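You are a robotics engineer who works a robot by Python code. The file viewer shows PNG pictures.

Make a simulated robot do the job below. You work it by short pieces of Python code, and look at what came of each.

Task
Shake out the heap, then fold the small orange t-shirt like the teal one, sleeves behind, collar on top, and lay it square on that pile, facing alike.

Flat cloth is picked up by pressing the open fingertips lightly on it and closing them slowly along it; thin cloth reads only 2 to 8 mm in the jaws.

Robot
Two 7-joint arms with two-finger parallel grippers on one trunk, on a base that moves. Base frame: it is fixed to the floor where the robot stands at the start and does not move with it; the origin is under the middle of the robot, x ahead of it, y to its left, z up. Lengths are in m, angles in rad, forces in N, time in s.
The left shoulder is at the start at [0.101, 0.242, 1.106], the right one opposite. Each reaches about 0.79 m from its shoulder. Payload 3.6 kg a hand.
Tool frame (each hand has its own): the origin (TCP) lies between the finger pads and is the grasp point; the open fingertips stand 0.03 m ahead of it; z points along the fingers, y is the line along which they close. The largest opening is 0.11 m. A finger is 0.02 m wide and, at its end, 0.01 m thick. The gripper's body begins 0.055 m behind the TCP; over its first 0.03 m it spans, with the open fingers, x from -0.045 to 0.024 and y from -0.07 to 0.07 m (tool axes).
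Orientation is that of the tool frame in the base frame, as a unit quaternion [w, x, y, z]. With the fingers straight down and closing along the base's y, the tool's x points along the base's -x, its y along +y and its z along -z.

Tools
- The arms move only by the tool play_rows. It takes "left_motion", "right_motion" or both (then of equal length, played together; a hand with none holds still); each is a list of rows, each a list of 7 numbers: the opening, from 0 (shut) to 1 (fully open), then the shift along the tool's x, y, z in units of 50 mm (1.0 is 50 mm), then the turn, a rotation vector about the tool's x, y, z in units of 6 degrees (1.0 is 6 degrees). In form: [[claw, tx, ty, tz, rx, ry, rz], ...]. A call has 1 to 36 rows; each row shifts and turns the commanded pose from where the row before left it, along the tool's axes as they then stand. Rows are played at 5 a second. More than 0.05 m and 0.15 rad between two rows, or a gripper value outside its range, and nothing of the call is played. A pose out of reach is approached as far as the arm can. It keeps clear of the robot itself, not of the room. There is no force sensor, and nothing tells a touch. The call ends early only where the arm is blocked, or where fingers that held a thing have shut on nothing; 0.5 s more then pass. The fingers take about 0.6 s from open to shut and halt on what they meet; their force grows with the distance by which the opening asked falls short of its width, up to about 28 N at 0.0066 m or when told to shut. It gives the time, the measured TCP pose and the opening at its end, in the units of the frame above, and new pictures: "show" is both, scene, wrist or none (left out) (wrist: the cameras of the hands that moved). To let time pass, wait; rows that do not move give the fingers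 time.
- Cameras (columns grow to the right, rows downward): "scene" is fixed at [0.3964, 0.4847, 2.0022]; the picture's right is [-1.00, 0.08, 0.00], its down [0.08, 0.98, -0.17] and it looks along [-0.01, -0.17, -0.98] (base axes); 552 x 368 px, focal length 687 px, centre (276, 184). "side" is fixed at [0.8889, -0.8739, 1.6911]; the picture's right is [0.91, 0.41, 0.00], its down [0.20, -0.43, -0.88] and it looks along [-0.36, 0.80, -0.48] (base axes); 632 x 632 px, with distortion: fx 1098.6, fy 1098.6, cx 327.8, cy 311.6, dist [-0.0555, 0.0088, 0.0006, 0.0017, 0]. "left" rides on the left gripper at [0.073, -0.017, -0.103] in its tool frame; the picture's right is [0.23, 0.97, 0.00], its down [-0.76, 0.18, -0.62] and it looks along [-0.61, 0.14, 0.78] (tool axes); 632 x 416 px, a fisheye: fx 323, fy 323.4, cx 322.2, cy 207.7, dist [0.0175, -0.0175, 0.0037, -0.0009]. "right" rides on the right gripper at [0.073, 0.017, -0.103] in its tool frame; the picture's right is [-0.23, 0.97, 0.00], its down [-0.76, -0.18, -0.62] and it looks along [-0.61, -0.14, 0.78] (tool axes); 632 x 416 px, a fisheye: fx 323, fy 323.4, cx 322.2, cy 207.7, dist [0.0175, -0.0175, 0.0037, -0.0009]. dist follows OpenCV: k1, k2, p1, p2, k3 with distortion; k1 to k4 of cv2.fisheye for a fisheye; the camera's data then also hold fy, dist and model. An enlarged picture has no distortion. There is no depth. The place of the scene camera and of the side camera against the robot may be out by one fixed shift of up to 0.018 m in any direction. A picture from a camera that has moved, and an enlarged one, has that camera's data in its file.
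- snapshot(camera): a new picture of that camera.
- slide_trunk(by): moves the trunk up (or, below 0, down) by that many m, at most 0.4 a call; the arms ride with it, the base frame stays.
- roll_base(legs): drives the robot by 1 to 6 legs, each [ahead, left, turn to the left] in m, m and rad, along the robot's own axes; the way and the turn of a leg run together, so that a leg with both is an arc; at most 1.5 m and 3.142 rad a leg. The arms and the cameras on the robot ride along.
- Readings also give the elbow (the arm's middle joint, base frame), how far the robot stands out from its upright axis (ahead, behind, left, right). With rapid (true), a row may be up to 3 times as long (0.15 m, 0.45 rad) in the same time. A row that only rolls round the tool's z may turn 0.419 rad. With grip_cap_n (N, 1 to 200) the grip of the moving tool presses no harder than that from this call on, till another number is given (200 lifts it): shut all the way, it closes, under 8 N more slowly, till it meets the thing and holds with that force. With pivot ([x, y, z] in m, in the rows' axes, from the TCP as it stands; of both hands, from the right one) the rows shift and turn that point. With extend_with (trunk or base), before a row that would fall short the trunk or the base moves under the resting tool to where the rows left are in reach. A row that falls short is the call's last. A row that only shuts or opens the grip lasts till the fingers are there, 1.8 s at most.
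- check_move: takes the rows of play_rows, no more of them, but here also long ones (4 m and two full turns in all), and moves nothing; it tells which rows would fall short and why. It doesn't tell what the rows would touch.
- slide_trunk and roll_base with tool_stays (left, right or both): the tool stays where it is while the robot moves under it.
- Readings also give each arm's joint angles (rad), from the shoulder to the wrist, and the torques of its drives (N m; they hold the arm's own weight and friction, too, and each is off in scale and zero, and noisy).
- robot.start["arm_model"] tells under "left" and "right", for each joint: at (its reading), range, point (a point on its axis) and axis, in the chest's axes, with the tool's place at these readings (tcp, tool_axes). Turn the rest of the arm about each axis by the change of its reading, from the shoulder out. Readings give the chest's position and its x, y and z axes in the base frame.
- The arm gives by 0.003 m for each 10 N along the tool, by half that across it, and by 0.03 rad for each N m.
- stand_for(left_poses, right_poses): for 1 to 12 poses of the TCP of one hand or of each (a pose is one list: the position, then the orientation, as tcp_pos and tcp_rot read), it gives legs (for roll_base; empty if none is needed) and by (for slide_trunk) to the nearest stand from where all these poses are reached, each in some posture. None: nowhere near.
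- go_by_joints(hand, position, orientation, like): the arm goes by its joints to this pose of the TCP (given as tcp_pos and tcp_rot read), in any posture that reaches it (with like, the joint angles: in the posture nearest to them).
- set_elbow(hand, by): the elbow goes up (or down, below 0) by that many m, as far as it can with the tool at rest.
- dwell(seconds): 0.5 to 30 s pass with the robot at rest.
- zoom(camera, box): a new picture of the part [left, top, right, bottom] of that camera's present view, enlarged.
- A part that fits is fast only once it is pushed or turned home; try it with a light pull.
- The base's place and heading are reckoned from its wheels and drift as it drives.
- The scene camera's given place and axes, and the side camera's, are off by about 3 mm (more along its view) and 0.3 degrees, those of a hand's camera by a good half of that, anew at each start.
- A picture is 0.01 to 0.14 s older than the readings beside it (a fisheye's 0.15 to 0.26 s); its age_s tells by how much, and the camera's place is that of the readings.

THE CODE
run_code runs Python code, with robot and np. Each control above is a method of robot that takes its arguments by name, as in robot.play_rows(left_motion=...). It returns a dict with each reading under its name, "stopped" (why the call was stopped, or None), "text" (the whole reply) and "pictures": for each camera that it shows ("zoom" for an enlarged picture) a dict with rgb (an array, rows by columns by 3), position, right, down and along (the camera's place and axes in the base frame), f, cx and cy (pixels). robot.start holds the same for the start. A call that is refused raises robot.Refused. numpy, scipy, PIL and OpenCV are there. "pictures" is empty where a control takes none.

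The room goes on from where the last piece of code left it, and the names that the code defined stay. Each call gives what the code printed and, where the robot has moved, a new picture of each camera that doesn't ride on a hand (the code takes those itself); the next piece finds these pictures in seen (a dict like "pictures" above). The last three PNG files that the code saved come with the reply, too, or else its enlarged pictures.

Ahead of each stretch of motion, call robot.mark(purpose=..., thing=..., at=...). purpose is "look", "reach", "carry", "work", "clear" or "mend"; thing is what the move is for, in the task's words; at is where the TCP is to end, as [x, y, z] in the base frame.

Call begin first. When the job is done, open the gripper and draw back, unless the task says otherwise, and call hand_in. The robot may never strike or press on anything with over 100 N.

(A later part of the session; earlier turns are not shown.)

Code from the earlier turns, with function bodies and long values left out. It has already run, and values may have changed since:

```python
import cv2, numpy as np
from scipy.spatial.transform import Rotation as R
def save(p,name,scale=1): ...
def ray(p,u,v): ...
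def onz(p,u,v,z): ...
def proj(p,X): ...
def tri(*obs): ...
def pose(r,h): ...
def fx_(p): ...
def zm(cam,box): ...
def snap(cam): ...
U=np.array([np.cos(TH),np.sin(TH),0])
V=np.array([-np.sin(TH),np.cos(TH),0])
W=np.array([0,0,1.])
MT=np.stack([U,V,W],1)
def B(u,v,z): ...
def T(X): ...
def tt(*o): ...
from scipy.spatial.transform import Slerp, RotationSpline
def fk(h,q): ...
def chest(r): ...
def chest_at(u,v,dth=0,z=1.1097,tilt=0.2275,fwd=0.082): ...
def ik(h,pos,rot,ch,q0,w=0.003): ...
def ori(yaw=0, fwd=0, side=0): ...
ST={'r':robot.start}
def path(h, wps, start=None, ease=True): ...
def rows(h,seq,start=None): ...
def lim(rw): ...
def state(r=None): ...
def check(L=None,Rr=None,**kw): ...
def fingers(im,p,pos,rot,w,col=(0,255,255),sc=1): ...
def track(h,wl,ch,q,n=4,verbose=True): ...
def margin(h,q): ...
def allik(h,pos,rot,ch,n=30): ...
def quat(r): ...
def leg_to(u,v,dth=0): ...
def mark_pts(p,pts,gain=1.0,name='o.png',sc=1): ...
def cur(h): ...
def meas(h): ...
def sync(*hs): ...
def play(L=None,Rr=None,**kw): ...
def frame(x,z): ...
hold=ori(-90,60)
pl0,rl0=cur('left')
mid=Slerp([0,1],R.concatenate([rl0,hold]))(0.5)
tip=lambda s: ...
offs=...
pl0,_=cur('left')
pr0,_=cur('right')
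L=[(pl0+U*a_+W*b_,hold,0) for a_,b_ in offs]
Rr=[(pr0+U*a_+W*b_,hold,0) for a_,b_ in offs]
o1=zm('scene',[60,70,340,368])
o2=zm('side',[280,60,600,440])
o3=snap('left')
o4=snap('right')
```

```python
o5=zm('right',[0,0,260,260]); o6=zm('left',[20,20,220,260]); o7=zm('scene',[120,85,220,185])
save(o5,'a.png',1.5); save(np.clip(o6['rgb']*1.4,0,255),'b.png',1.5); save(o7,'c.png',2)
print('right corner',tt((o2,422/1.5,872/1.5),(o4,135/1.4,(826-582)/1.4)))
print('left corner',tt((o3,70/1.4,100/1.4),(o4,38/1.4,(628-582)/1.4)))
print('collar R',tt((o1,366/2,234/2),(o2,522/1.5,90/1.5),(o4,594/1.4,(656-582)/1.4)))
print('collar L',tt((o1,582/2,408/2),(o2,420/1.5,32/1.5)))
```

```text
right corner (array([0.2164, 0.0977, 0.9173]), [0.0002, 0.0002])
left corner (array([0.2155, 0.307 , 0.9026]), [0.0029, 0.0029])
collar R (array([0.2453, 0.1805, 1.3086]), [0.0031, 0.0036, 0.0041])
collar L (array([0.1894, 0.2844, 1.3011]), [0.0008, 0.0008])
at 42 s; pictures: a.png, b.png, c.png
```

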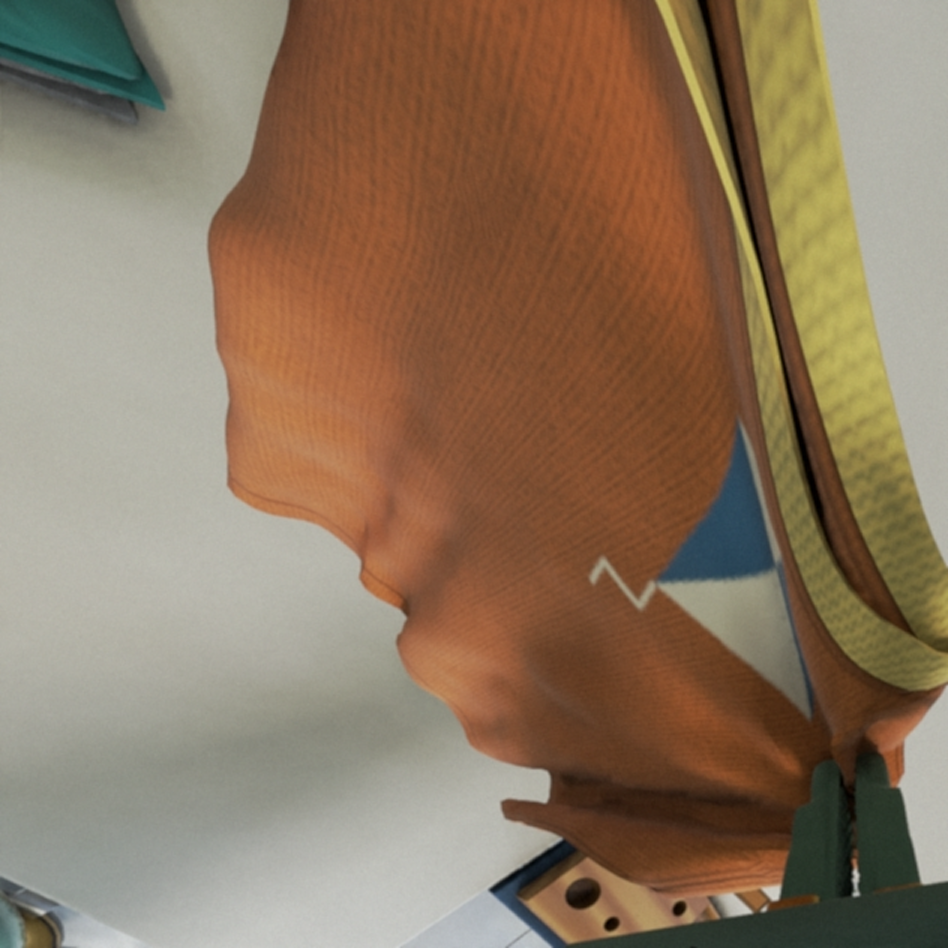

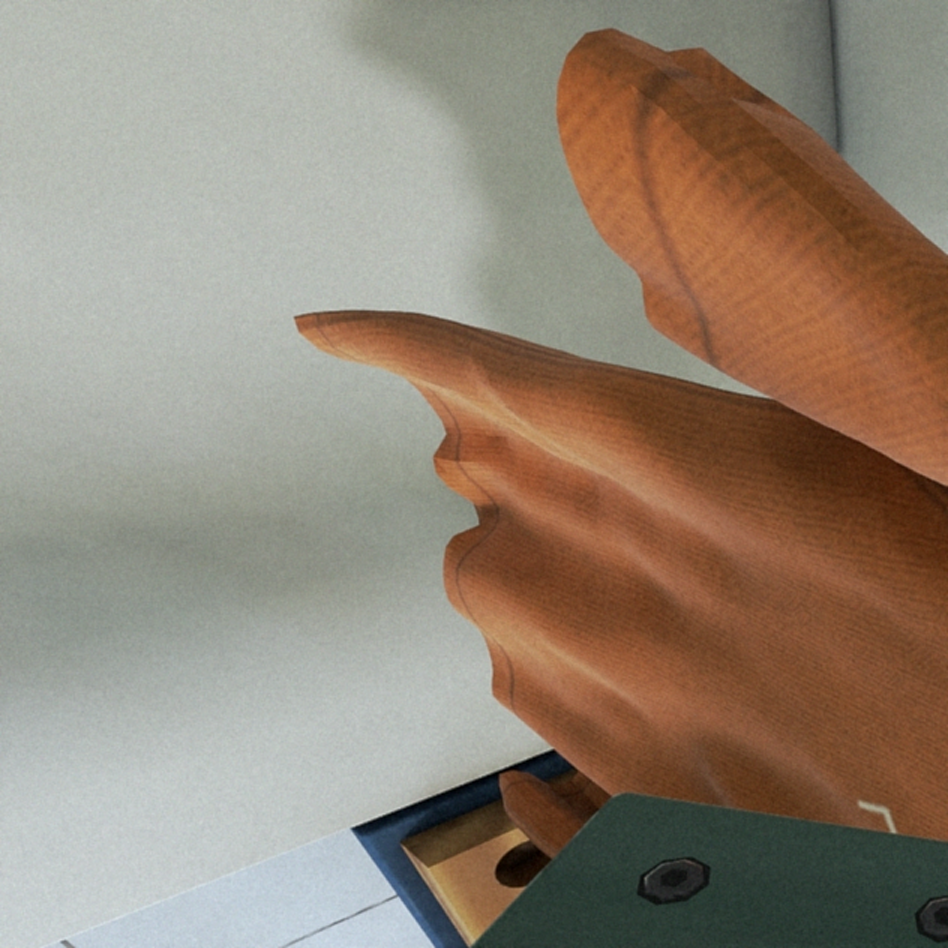

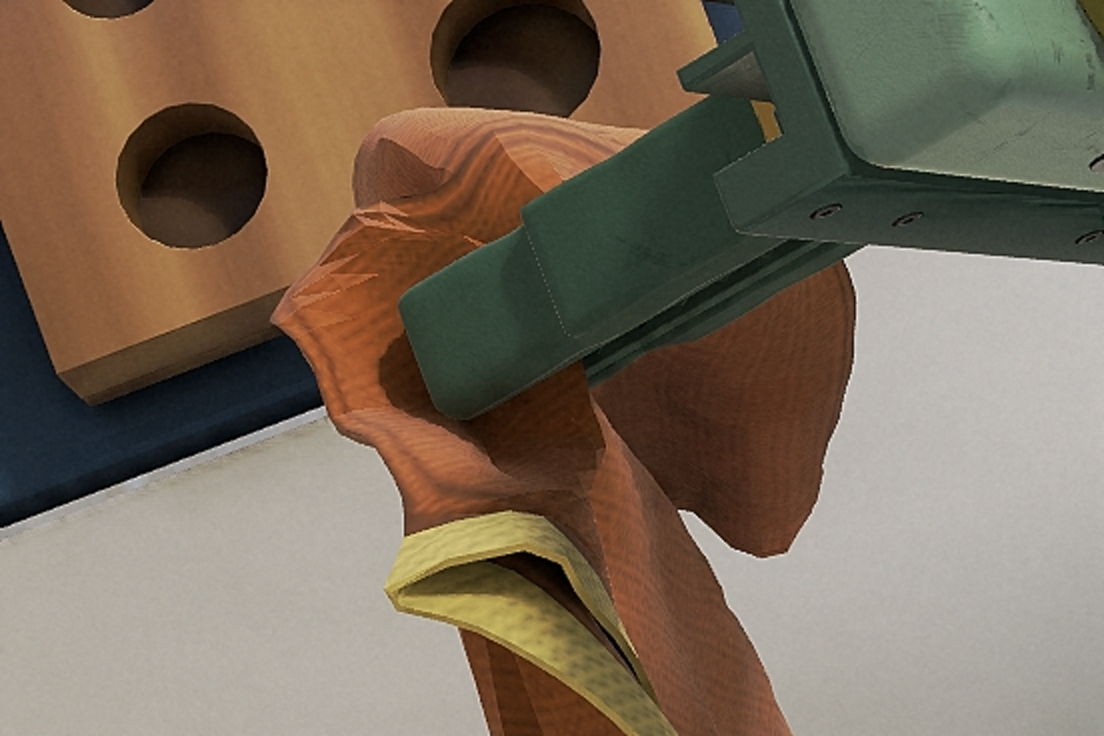

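```python
grR=frame([0.1,0,1],[0.05,0.98,-0.18])
r45=R.from_rotvec(U*np.radians(40))*hold
pa=B(0.2,0.20,1.165)
pb=pa-r45.apply([0,0,0.05])
rb=Slerp([0,1],R.concatenate([r45,grR]))(0.3)
Rr=path('right',[(7,pa,r45,0),(10,pa-r45.apply([0,0,0.01]),r45,0.5),(13,pb+B(0,-0.02,0)-B(0,0,0),rb,0.65),(20,B(0.215,0.12,1.14),grR,0.65)])
L=path('left',[(7,B(0.2,0.31,1.31),hold,0),(20,B(0.2,0.31,1.31),hold,0)])
check(L,Rr)
track('right',[(s[0],s[1]) for s in Rr[::3]]+[(B(0.225,0.24,1.12),grR)],chest(ST['r']),np.array(ST['r']['right_joint angles']),n=1)
```

```text
L 20 (np.float64(0.0095), np.float64(0.0))
R 20 (np.float64(0.0279), np.float64(0.144))
every row is in reach
[0.2    0.1405 1.2736] [ 2.63  0.52 -1.62  1.89 -2.34  1.75 -0.67] 0.0 0.0 [-0.03 -0.14  1.31]
[0.2    0.1752 1.2103] [ 2.41  0.54 -1.55  2.05 -2.52  1.67 -0.24] 0.0 0.0 [ 0.   -0.14  1.27]
[0.2   0.2   1.165] [ 2.18  0.56 -1.49  2.18 -2.76  1.59  0.14] 0.0 0.0 [ 0.03 -0.15  1.21]
[0.1913 0.1968 1.1688] [ 2.2   0.57 -1.48  2.2  -2.75  1.61  0.15] 0.0 0.0 [ 0.03 -0.15  1.22]
[0.1567 0.1639 1.1842] [ 2.02  0.82 -1.19  2.26 -2.29  1.29  0.04] 0.0 0.0 [-0.   -0.22  1.17]
[0.1796 0.1385 1.1668] [ 1.66  0.91 -0.93  2.06 -1.71  1.03 -0.41] 0.0 0.0 [-0.02 -0.24  1.09]
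[0.2118 0.1214 1.1424] [ 1.41  0.79 -0.75  1.75 -1.31  1.19 -0.93] 0.0 0.0 [-0.   -0.22  1.04]
[0.225 0.24  1.12 ] [ 1.43  0.5  -0.87  1.65 -1.42  1.03 -0.82] 0.0 0.0 [ 0.05 -0.14  1.02]
at 42 s; pictures: scene, side
```

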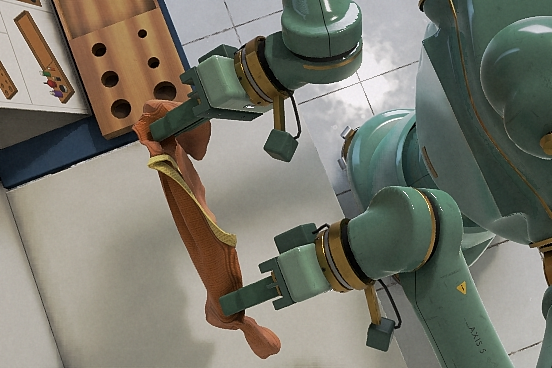

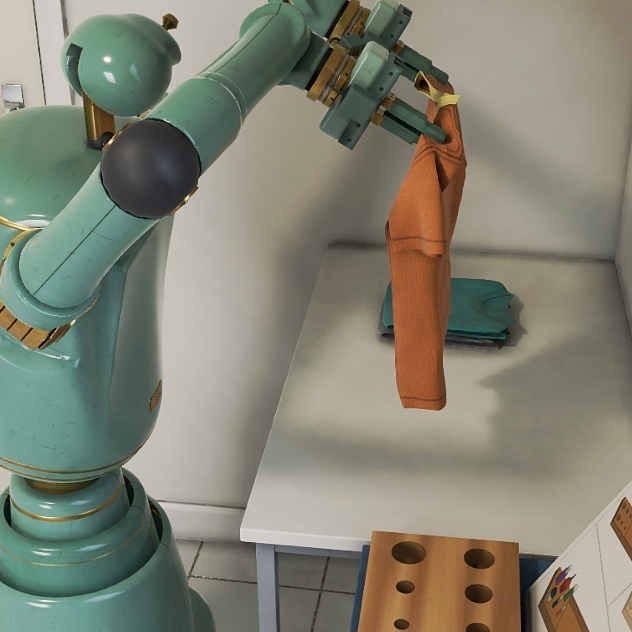

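```python
robot.mark(purpose='mend',thing='orange t-shirt',at=[float(x) for x in Rr[-1][0]])
r=play(L,Rr)
```

```text
t 46.4 stopped None
left [0.1996 0.31   1.3105] z [ 0.8652  0.001  -0.5015] y [ 0.5015 -0.0027  0.8651] w 0.0027 elbow [-0.0135  0.5767  1.3049] q [2.525, 0.428, -1.412, 1.735, 1.953, -2.002, 0.361]
right [0.2152 0.119  1.1402] z [ 0.0512  0.9822 -0.1805] y [ 0.9926 -0.07   -0.0995] w 0.0711 elbow [-0.0047 -0.2246  1.0518] q [1.484, 0.831, -0.887, 1.693, -1.101, 1.152, -1.054]
at 46 s; pictures: scene, side
```

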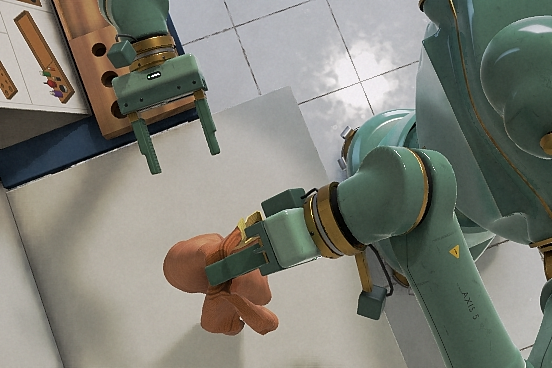

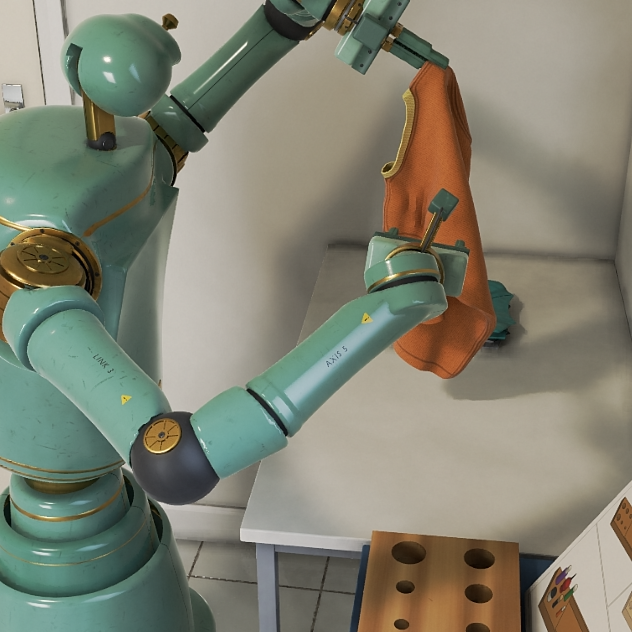

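```python
o1=zm('scene',[140,140,290,290]); o2=zm('side',[360,80,520,240]); o4=snap('right')
save(o1,'s.png',2); save(o2,'d.png',1.5); save(o4,'r.png',2)
```

```text
at 48 s; pictures: s.png, d.png, r.png
```

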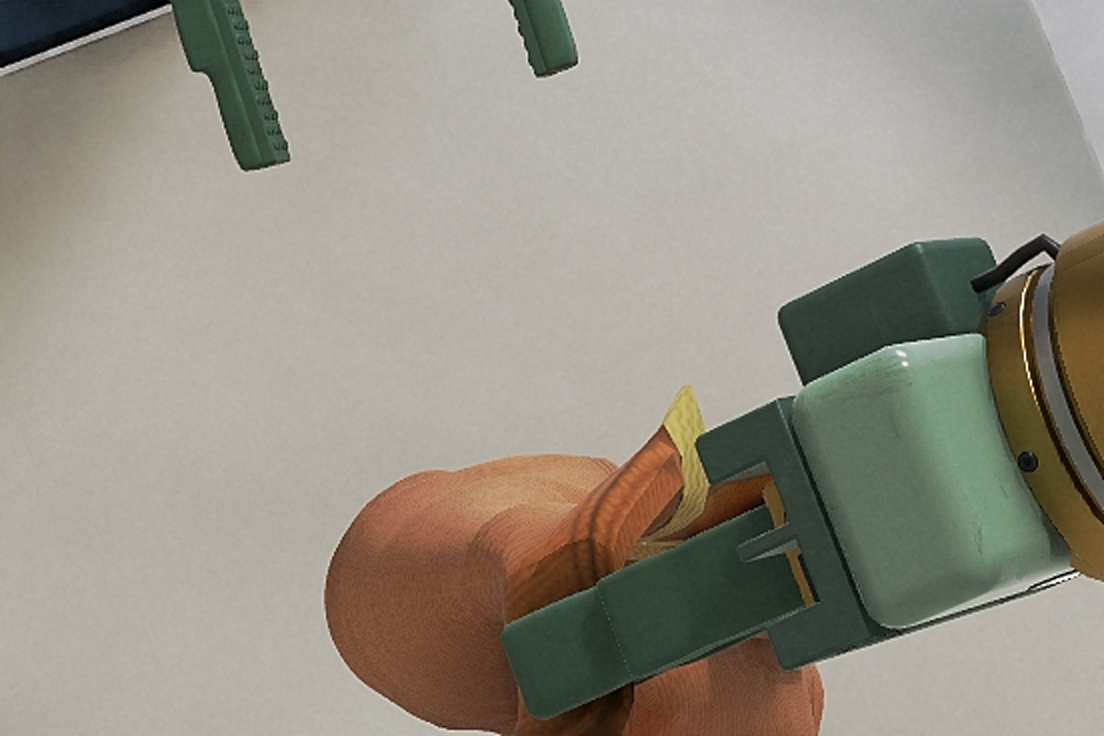

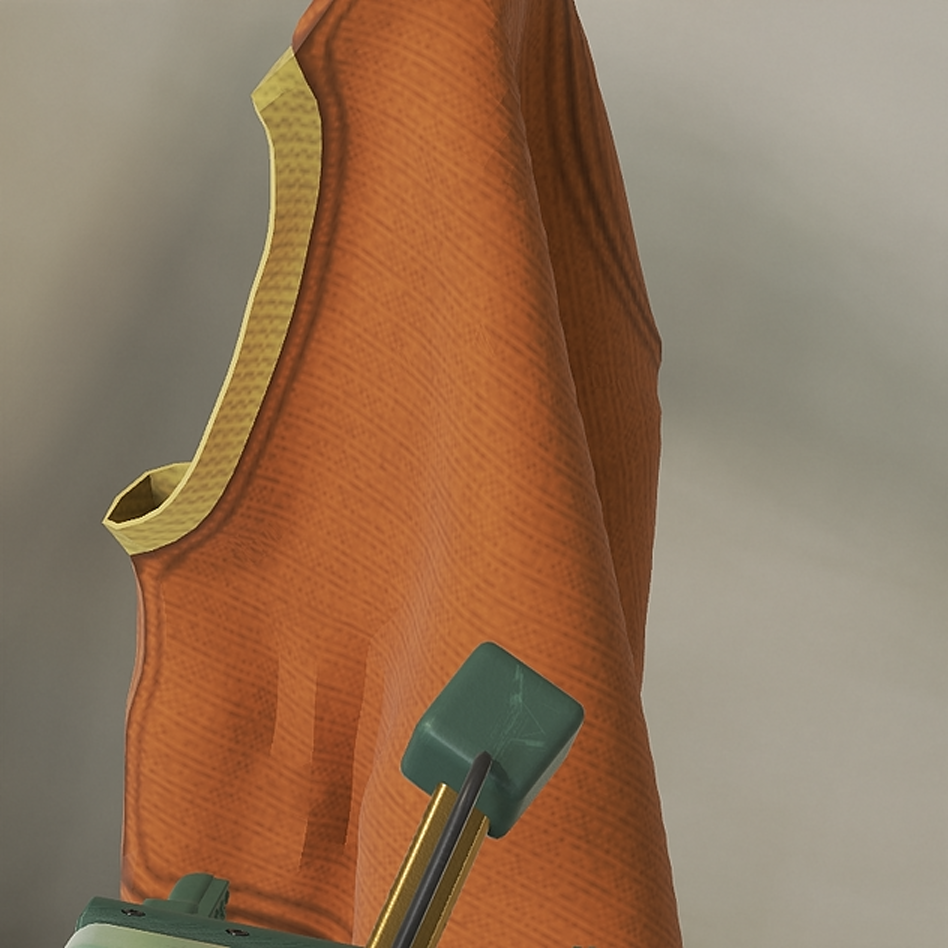

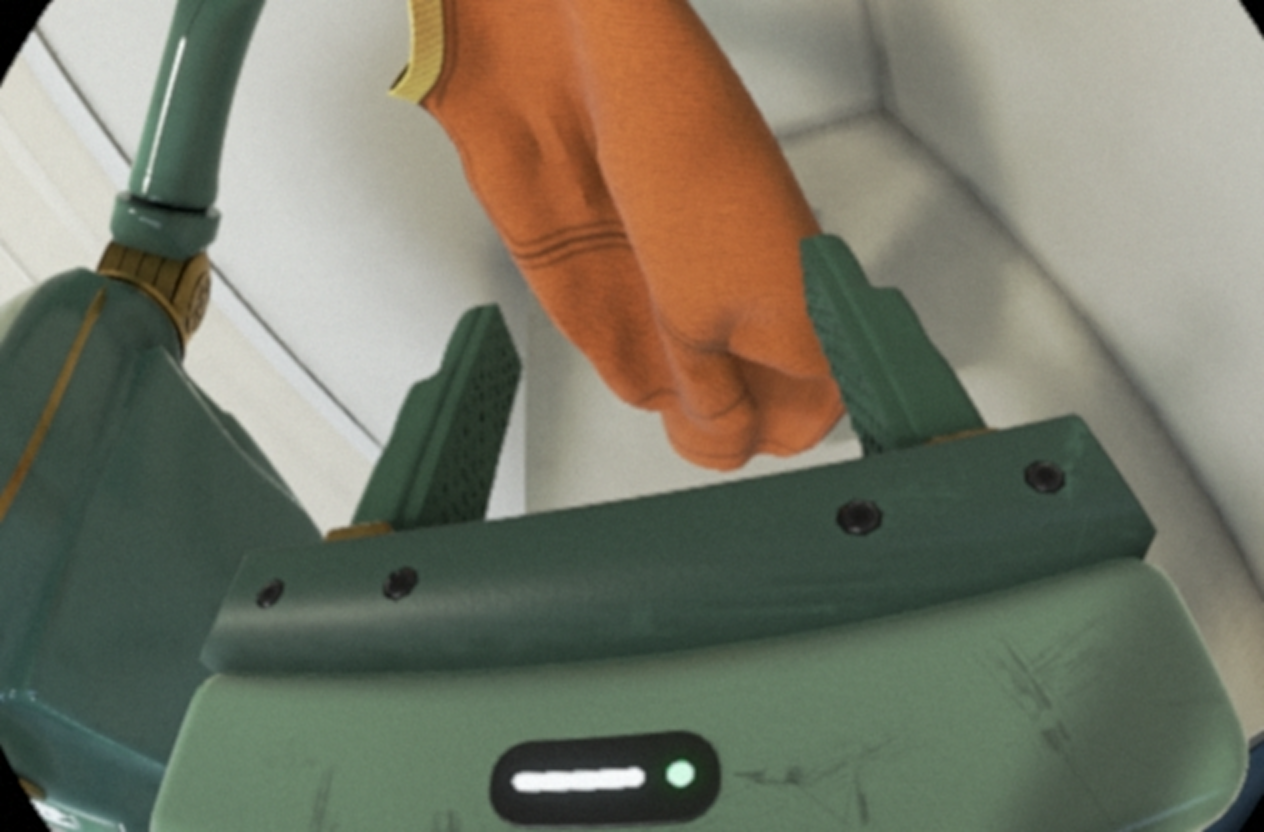

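```python
o2=zm('side',[360,80,520,240]); o4=snap('right'); o3=snap('left')
save(o2,'d.png',1.5); save(o4,'r.png',2); save(np.clip(o3['rgb']*1.3,0,255),'l.png',2)
```

```text
at 49 s; pictures: d.png, r.png, l.png
```

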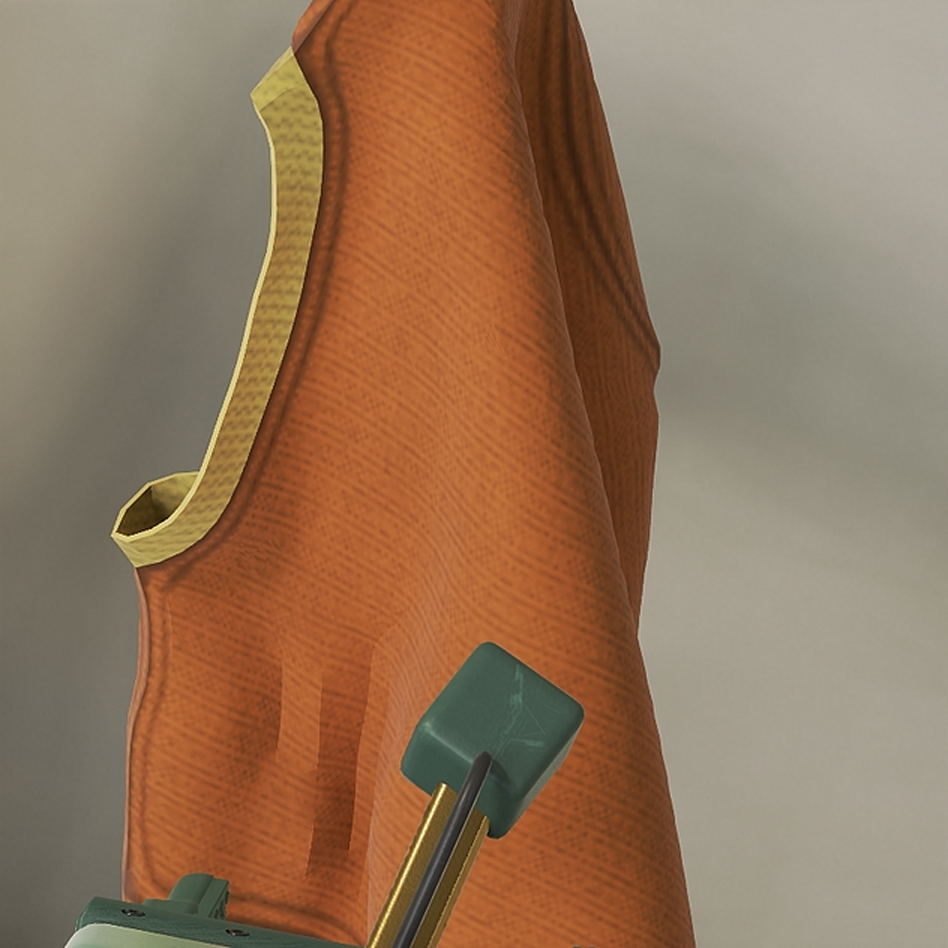

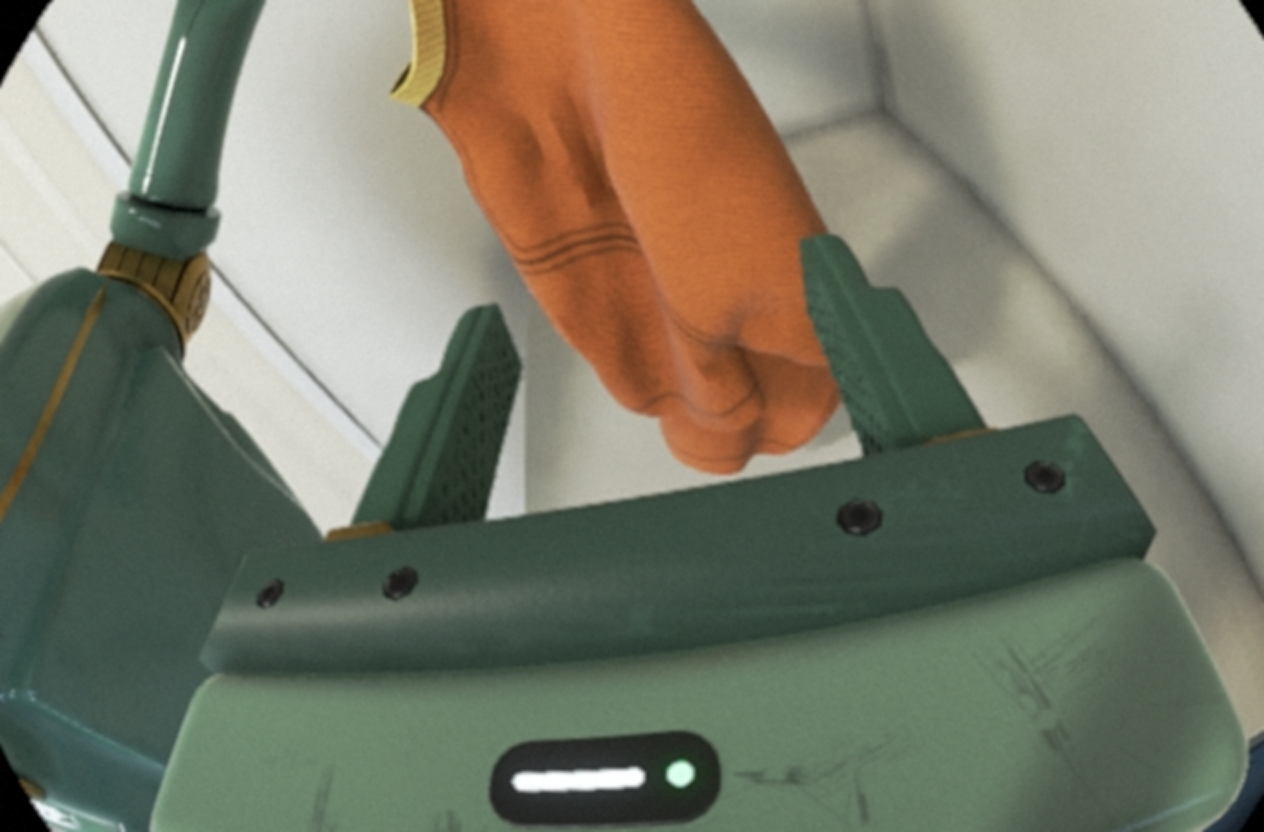

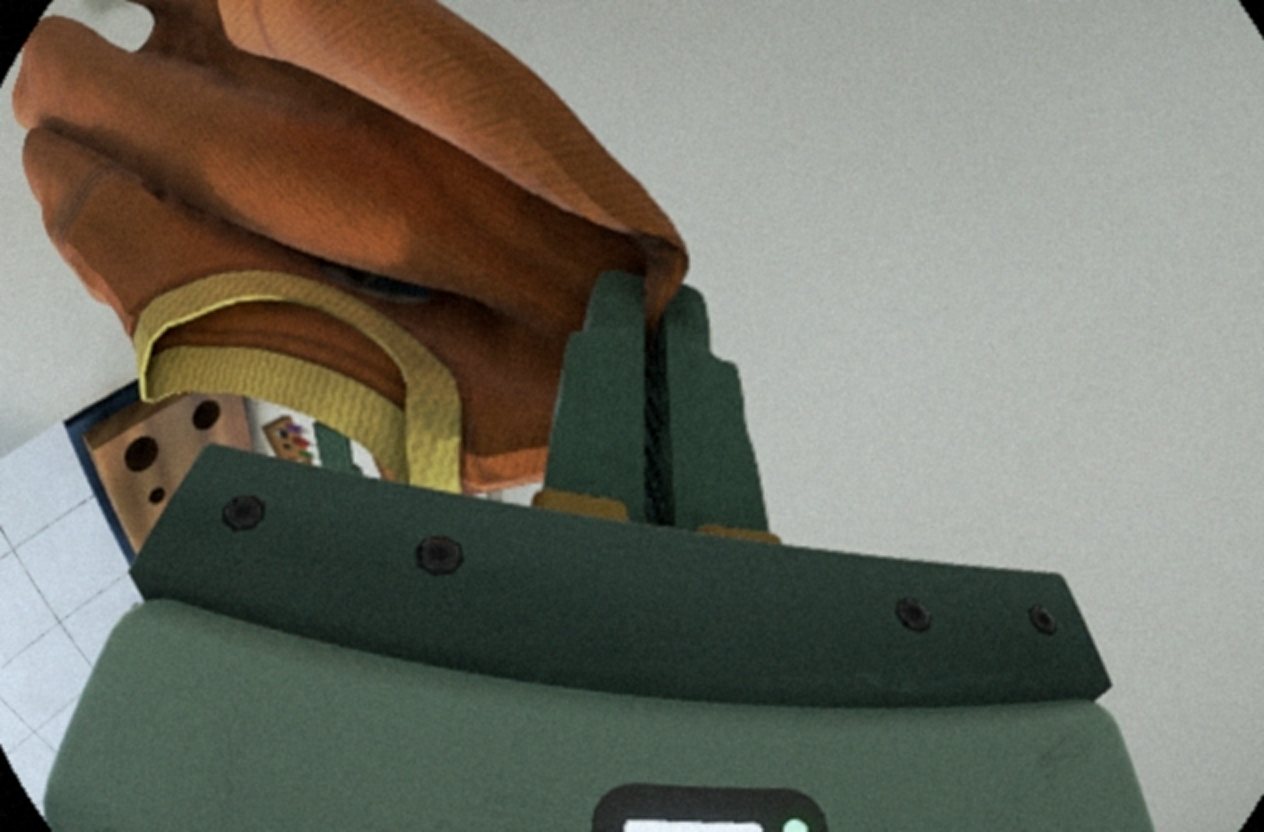

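```python
J,e=tri((o2,134/1.5,567/1.5),(o4,420/2,106/2),(o3,133/2,335/2)); print(T(J),e)
A,e=tri((o2,122/1.5,905/1.5),(o4,517/2,262/2),(o3,55/2,232/2)); print(T(A),e)
print(tt((o2,112/1.5,537/1.5),(o4,391/2,96/2),(o3,143/2,400/2)))
print('back armhole',tt((o2,362/1.5,915/1.5),(o4,635/2,238/2)))
print('front armhole',tt((o3,125/2,172/2),(o4,600/2,238/2)))
S=J+(A-J)*0.72
for ang in (0,20,35,50):
    zz=[np.cos(np.radians(ang)),np.sin(np.radians(ang)),-0.25]
    gq=frame(-(A-J)@MT,zz)
    print(ang); track('right',[cur('right'),(S-gq.apply([0,0,0.07]),gq),(S-gq.apply([0,0,0.005]),gq),(B(0.2,0.13,1.28),hold)],chest(ST['r']),np.array(ST['r']['right_joint angles']),n=6)
```

```text
[0.1504 0.2749 1.1667] [0.0035, 0.0033, 0.0003]
[0.1492 0.284  1.0784] [0.0026, 0.0032, 0.0009]
(array([0.1462, 0.2604, 1.1789]), [0.0032, 0.004, 0.0012])
back armhole (array([0.2063, 0.2634, 1.085 ]), [0.0037, 0.0037])
front armhole (array([0.1887, 0.2945, 1.0697]), [0.0021, 0.0021])
0
[0.215 0.12  1.14 ] [ 1.48  0.83 -0.89  1.69 -1.1   1.15 -1.06] 0.0 0.0 [-0.   -0.22  1.05]
[0.0816 0.2814 1.1201] [ 2.93 -0.2  -1.9   2.2  -2.43  1.76  2.02] 0.0 0.0 [-0.09  0.08  1.37]
[0.1447 0.2814 1.1043] [ 2.82 -0.2  -2.06  2.1  -2.54  1.65  2.02] 0.0 0.0 [-0.06  0.08  1.35]
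[0.2  0.13 1.28] [ 2.95  0.47 -2.    1.87 -2.    1.4  -0.57] 0.0 0.0 [-0.1  -0.13  1.36]
20
[0.215 0.12  1.14 ] [ 1.48  0.83 -0.89  1.69 -1.1   1.15 -1.06] 0.0 0.0 [-0.   -0.22  1.05]
[0.0857 0.2582 1.1201] [ 2.89  0.06 -2.    2.46 -2.77  1.52  2.09] 0.0 0.0 [-0.07 -0.    1.38]
[0.145  0.2798 1.1043] [ 2.81 -0.01 -2.15  2.27 -2.84  1.37  2.15] 0.0 0.0 [-0.05  0.02  1.36]
[0.2  0.13 1.28] [ 2.95  0.47 -2.    1.87 -2.    1.4  -0.57] 0.0 0.0 [-0.1  -0.13  1.36]
35
[0.215 0.12  1.14 ] [ 1.48  0.83 -0.89  1.69 -1.1   1.15 -1.06] 0.0 0.0 [-0.   -0.22  1.05]
[0.0939 0.2425 1.1201] [ 2.72  0.38 -1.99  2.49 -2.84  1.22  1.86] 0.008 0.069 [-0.04 -0.1   1.34]
[0.1456 0.2786 1.1043] [ 2.64  0.26 -2.04  2.28 -2.84  1.11  1.87] 0.0082 0.097 [-0.01 -0.07  1.33]
[0.2  0.13 1.28] [ 2.95  0.47 -2.    1.87 -2.    1.4  -0.57] 0.0 0.0 [-0.1  -0.13  1.36]
50
[0.215 0.12  1.14 ] [ 1.48  0.83 -0.89  1.69 -1.1   1.15 -1.06] 0.0 0.0 [-0.   -0.22  1.05]
[0.1059 0.2294 1.1201] [ 1.57  0.64 -1.06  2.49 -2.84  1.34  0.72] 0.0019 0.006 [ 0.04 -0.18  1.06]
[0.1464 0.2777 1.1043] [ 1.77  0.56 -1.34  2.28 -2.84  1.11  0.92] 0.0029 0.034 [ 0.05 -0.15  1.1 ]
[0.2  0.13 1.28] [ 2.74  0.52 -1.74  1.87 -2.23  1.66 -0.7 ] 0.0 0.0 [-0.06 -0.14  1.33]
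at 49 s; pictures: none, as the robot has not moved
```

```python
chs=chest(ST['r']); ql=np.array(ST['r']['left_joint angles']); qr=np.array(ST['r']['right_joint angles'])
def yawed(r,deg): return R.from_rotvec(W*np.radians(deg))*r
for fw,yw,pos in [(60,35,(0.25,0.36,1.31)),(45,25,(0.25,0.36,1.31)),(35,20,(0.22,0.34,1.31)),(35,0,(0.2,0.31,1.31)),(45,35,(0.25,0.38,1.31))]:
    print(fw,yw); track('left',[cur('left'),(B(*pos),yawed(ori(-90,fw),yw))],chs,ql)
for ang,pp in [(40,(0.22,0.29,1.10)),(55,(0.22,0.29,1.10)),(25,(0.22,0.29,1.10))]:
    gq=frame([0,0,1],[np.cos(np.radians(ang)),np.sin(np.radians(ang)),-0.1]); S_=B(*pp)
    print(ang); track('right',[cur('right'),(S_-gq.apply([0,0,0.07]),gq),(S_,gq)],chs,qr,n=6)
```

```text
60 35
[0.2  0.31 1.31] [ 2.52  0.43 -1.41  1.74  1.94 -2.    0.36] 0.0 0.0 [-0.01  0.58  1.3 ]
[0.25 0.36 1.31] [ 2.65  0.21 -1.78  1.37  2.14 -2.26  0.75] 0.0 0.0 [-0.02  0.51  1.34]
45 25
[0.2  0.31 1.31] [ 2.52  0.43 -1.41  1.74  1.94 -2.    0.36] 0.0 0.0 [-0.01  0.58  1.3 ]
[0.25 0.36 1.31] [ 2.6   0.26 -1.64  1.24  2.28 -2.24  0.51] 0.0 0.0 [-0.01  0.52  1.33]
35 20
[0.2  0.31 1.31] [ 2.52  0.43 -1.41  1.74  1.94 -2.    0.36] 0.0 0.0 [-0.01  0.58  1.3 ]
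[0.22 0.34 1.31] [ 2.65  0.24 -1.64  1.19  2.53 -2.28  0.48] 0.0 0.0 [-0.02  0.52  1.34]
35 0
[0.2  0.31 1.31] [ 2.52  0.43 -1.41  1.74  1.94 -2.    0.36] 0.0 0.0 [-0.01  0.58  1.3 ]
[0.2  0.31 1.31] [ 2.58  0.3  -1.46  1.32  2.46 -2.19  0.23] 0.0 0.0 [-0.02  0.54  1.32]
45 35
[0.2  0.31 1.31] [ 2.52  0.43 -1.41  1.74  1.94 -2.    0.36] 0.0 0.0 [-0.01  0.58  1.3 ]
[0.25 0.38 1.31] [ 2.65  0.23 -1.76  1.18  2.36 -2.3   0.64] 0.0 0.0 [-0.02  0.52  1.33]
40
[0.215 0.12  1.14 ] [ 1.48  0.83 -0.89  1.69 -1.1   1.15 -1.06] 0.0 0.0 [-0.   -0.22  1.05]
[0.1666 0.2452 1.107 ] [ 1.6   0.64 -1.16  2.29 -2.84  1.12  0.71] 0.0148 0.173 [ 0.04 -0.17  1.06]
[0.22 0.29 1.1 ] [ 1.63  0.48 -1.24  2.02 -2.84  0.99  0.71] 0.0132 0.172 [ 0.06 -0.13  1.07]
55
[0.215 0.12  1.14 ] [ 1.48  0.83 -0.89  1.69 -1.1   1.15 -1.06] 0.0 0.0 [-0.   -0.22  1.05]
[0.18   0.2329 1.107 ] [ 1.29  0.62 -0.93  2.25 -2.7   0.9   0.41] 0.0 0.0 [ 0.02 -0.17  0.99]
[0.22 0.29 1.1 ] [ 1.34  0.42 -1.    2.02 -2.76  0.86  0.38] 0.0 0.0 [ 0.04 -0.11  0.99]
25
[0.215 0.12  1.14 ] [ 1.48  0.83 -0.89  1.69 -1.1   1.15 -1.06] 0.0 0.0 [-0.   -0.22  1.05]
[0.1569 0.2606 1.107 ] [ 2.95 -0.07 -2.26  2.28 -2.84  1.25  2.23] 0.0116 0.146 [-0.08  0.04  1.38]
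[0.22 0.29 1.1 ] [ 2.95 -0.32 -2.45  2.02 -2.84  1.03  2.5 ] 0.0103 0.137 [-0.09  0.1   1.36]
at 49 s; pictures: none, as the robot has not moved
```

```python
L=path('left',[(8,B(0.23,0.315,1.315),yawed(ori(-90,30),22),0)])
check(L)
robot.mark(purpose='mend',thing='orange t-shirt',at=[float(x) for x in L[-1][0]])
r=play(L)
```

```text
L 8 (np.float64(0.0057), np.float64(0.1))
every row is in reach
t 51.3 stopped None
left [0.2294 0.315  1.3155] z [ 0.4652  0.1863 -0.8654] y [0.8034 0.3216 0.5011] w 0.0027 elbow [-0.0198  0.4743  1.336 ] q [2.641, 0.094, -1.672, 0.939, 2.644, -2.36, 0.463]
right [0.2153 0.1191 1.1399] z [ 0.052   0.982  -0.1817] y [ 0.9926 -0.0708 -0.0986] w 0.0711 elbow [-0.0047 -0.2246  1.0518] q [1.484, 0.831, -0.888, 1.695, -1.103, 1.148, -1.051]
at 51 s; pictures: scene, side
```

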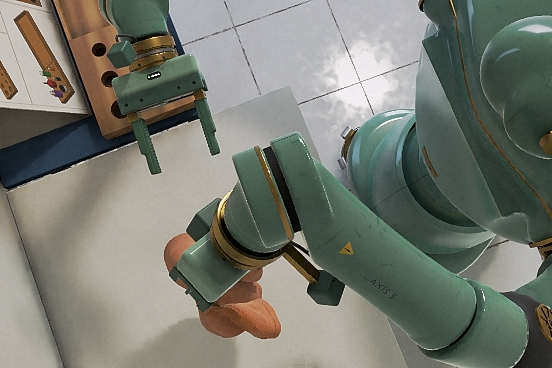

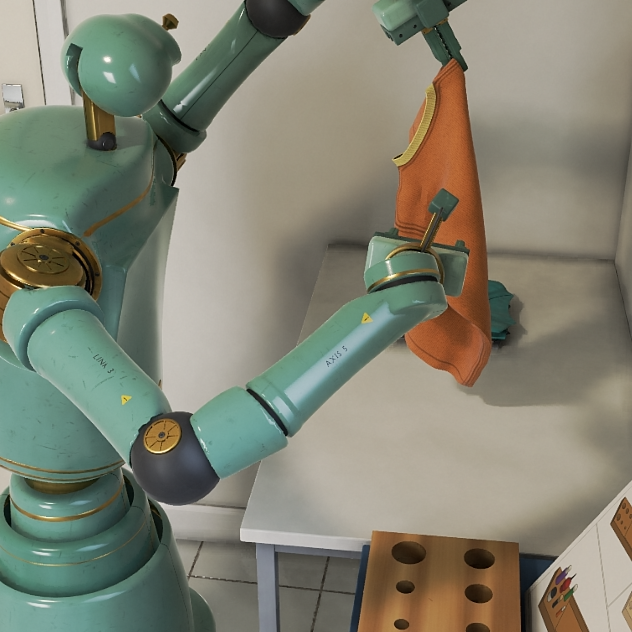

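```python
import time; time.sleep(2)
o2=zm('side',[360,80,540,260]); o4=snap('right'); o3=snap('left')
save(o2,'d.png',1.5); save(o4,'r.png',2); save(np.clip(o3['rgb']*1.3,0,255),'l.png',2)
```

```text
at 52 s; pictures: d.png, r.png, l.png
```

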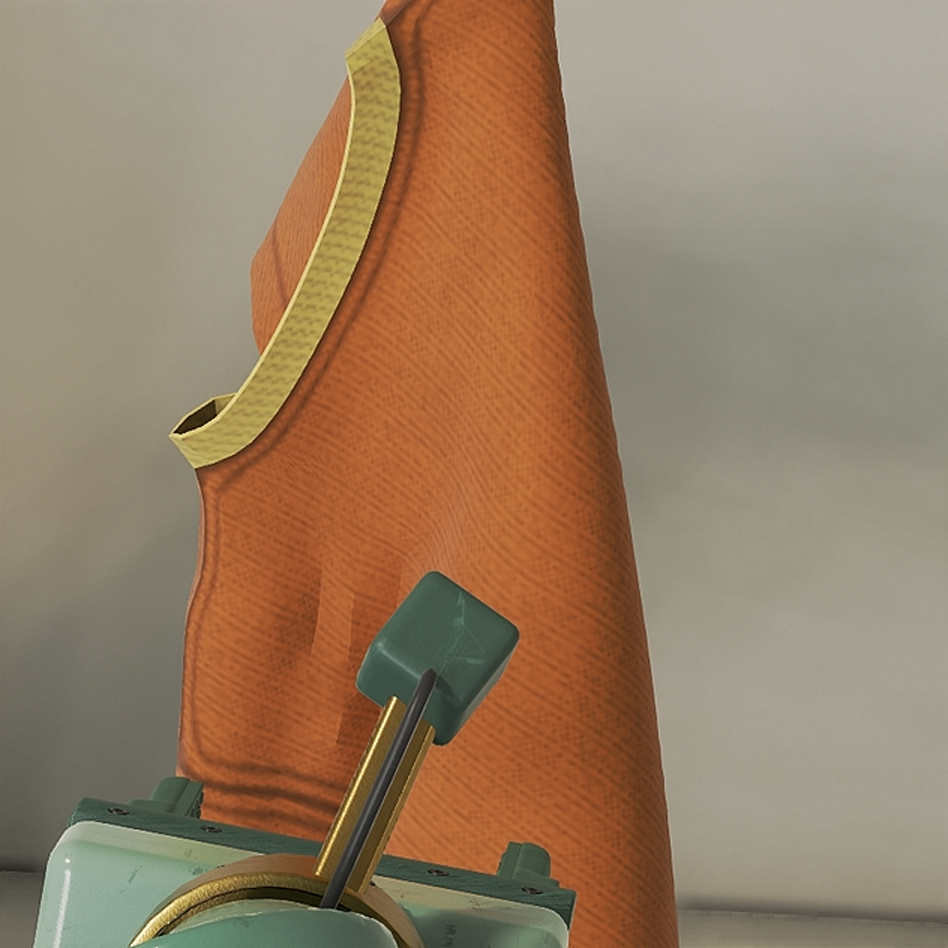

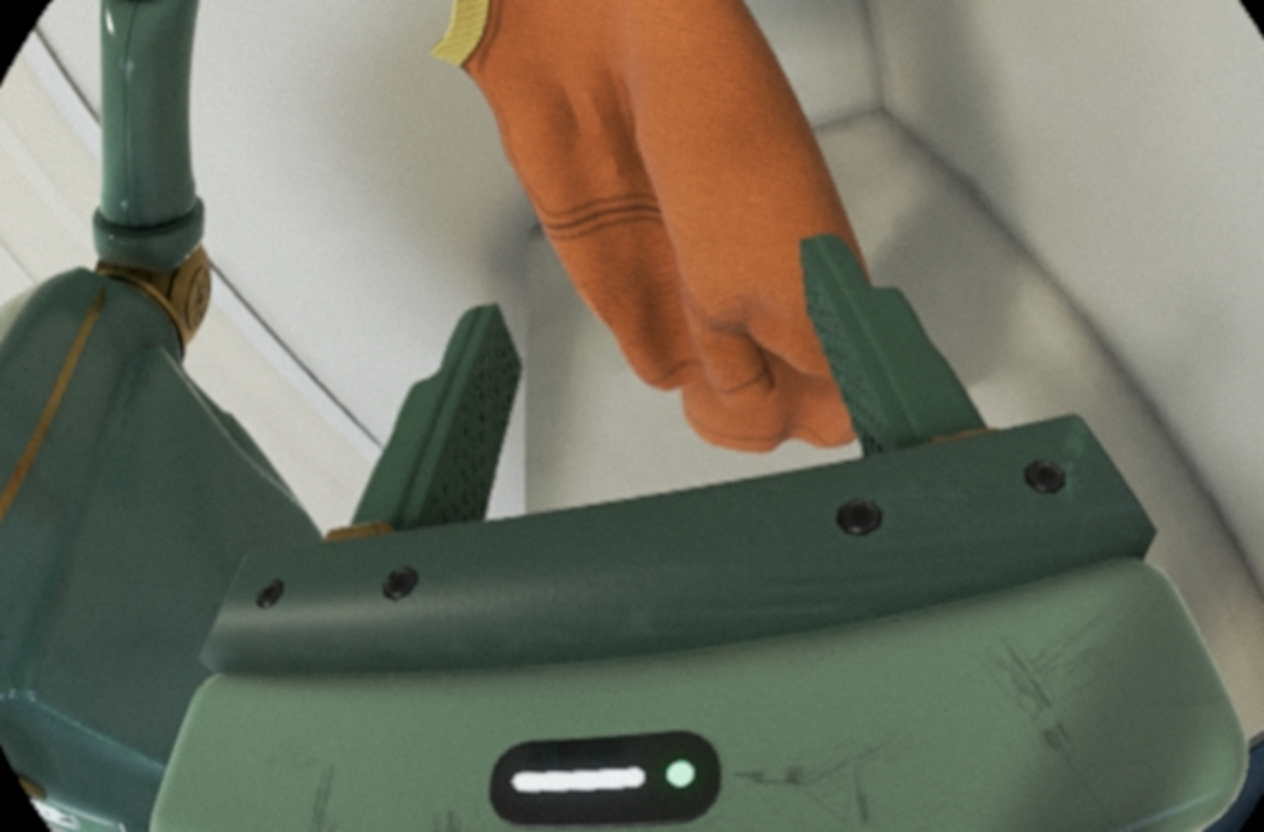

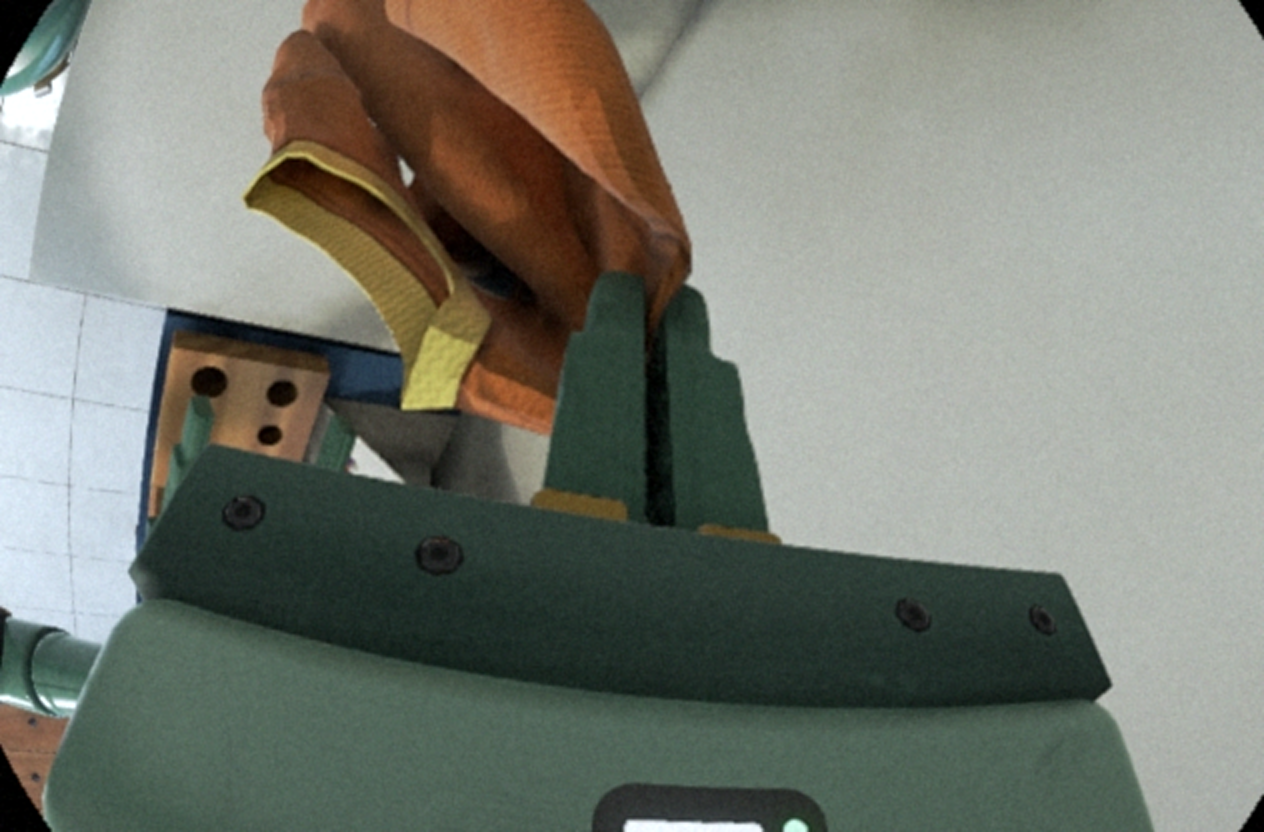

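```python
time.sleep(1.5)
o2b=zm('side',[360,80,540,260]); print(np.abs(o2b['rgb'].astype(float)-o2['rgb']).mean())
J,e=tri((o2,195/1.5,468/1.5),(o4,464/2,66/2)); print(T(J),e)
A,e=tri((o2,178/1.5,778/1.5),(o4,545/2,225/2),(o3,266/2,100/2)); print(T(A),e)
print('tip',tt((o2,169/1.5,436/1.5),(o4,432/2,55/2),(o3,245/2,205/2)))
print('back armhole',tt((o2,372/1.5,805/1.5),(o4,660/2,212/2)))
print('front armhole',tt((o3,335/2,72/2),(o4,630/2,208/2)))
S=J+(A-J)*0.72; print(T(S))
for ang in (15,30,45):
  for el in (-0.5,-0.25,0,0.25):
    gq=frame(-(A-J)@MT,[np.cos(np.radians(ang)),np.sin(np.radians(ang)),el])
    q,w=track('right',[cur('right'),(S-gq.apply([0,0,0.06]),gq),(S,gq)],chs,qr,n=8,verbose=False)
    print(ang,el,np.round(q,2),round(w,4))
```

```text
0.7110964789296587
[0.1687 0.2908 1.1707] [0.0035, 0.0035]
[0.1671 0.2918 1.0852] [0.0041, 0.0043, 0.0007]
tip (array([0.1634, 0.2771, 1.1838]), [0.0037, 0.0029, 0.001])
back armhole (array([0.2187, 0.2848, 1.0794]), [0.0036, 0.0036])
front armhole (array([0.2014, 0.3123, 1.0689]), [0.0063, 0.0063])
[0.1676 0.2916 1.1092]
15 -0.5 [ 2.25  0.17 -1.65  2.06 -2.84  1.8   1.21] 0.0001
15 -0.25 [ 2.82 -0.09 -2.16  2.14 -2.72  1.34  2.06] 0.0187
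15 0 [ 2.95 -0.34 -2.29  2.15 -2.84  1.48  2.34] 0.0689
15 0.25 [ 0.25 -0.38 -0.51  2.12 -2.84  0.33 -0.83] 0.1019
30 -0.5 [ 2.06  0.32 -1.49  2.13 -2.84  1.59  1.  ] 0.0001
30 -0.25 [ 2.8   0.06 -2.19  2.19 -2.84  1.07  2.07] 0.0193
30 0 [ 2.95 -0.18 -2.26  2.17 -2.84  1.22  2.3 ] 0.0772
30 0.25 [ 0.34 -0.38 -0.46  2.16 -2.84  0.65 -0.81] 0.0628
45 -0.5 [ 1.88  0.42 -1.33  2.13 -2.68  1.34  0.73] 0.0
45 -0.25 [ 2.03  0.49 -1.57  2.19 -2.84  1.07  1.11] 0.0168
45 0 [ 1.04  0.27 -0.71  2.18 -2.84  1.07  0.09] 0.0543
45 0.25 [ 0.45 -0.38 -0.39  2.19 -2.84  0.97 -0.8 ] 0.0223
at 52 s; pictures: 090_zoom.png
```

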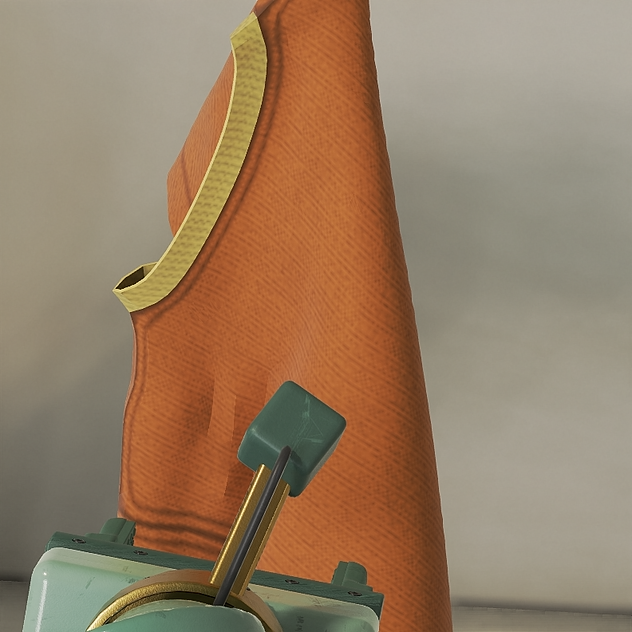

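```python
gq=frame(-(A-J)@MT,[np.cos(np.radians(32)),np.sin(np.radians(32)),-0.5])
g3=S-V*0.005+W*0.008-gq.apply([0,0,0.004])
pre=g3-gq.apply([0,0,0.055])
mid=Slerp([0,1],R.concatenate([cur('right')[1],gq]))(0.55)
Rr=path('right',[(6,B(0.145,0.19,1.145),mid,0.6),(11,pre,gq,0.6)])
check(None,Rr)
robot.mark(purpose='reach',thing='orange t-shirt',at=[float(x) for x in g3])
r=play(None,Rr)
o4=snap('right'); im=o4['rgb'].copy(); fingers(im,o4,g3,gq,0.066); save(im,'r.png',2)
o3=zm('left',[70,0,270,170]); im=np.clip(o3['rgb']*1.3,0,255).astype(np.uint8); fingers(im,o3,g3,gq,0.066); save(im,'l.png',1.5)
o2=zm('side',[340,110,500,270]); im=o2['rgb'].copy(); fingers(im,o2,g3,gq,0.066); save(im,'d.png',1.5)
```

```text
R 11 (np.float64(0.022), np.float64(0.103))
every row is in reach
t 55.0 stopped None
left [0.2288 0.3159 1.3157] z [ 0.4676  0.1863 -0.8641] y [0.8021 0.3213 0.5033] w 0.0027 elbow [-0.0197  0.4742  1.3372] q [2.639, 0.096, -1.672, 0.942, 2.641, -2.356, 0.463]
right [0.1231 0.2584 1.1422] z [ 0.7632  0.4706 -0.4428] y [ 0.5191 -0.8546 -0.0135] w 0.0651 elbow [ 0.0473 -0.112   1.2159] q [2.166, 0.426, -1.421, 2.302, -2.719, 1.644, 1.0]
at 56 s; pictures: scene, side, r.png, l.png, d.png
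```

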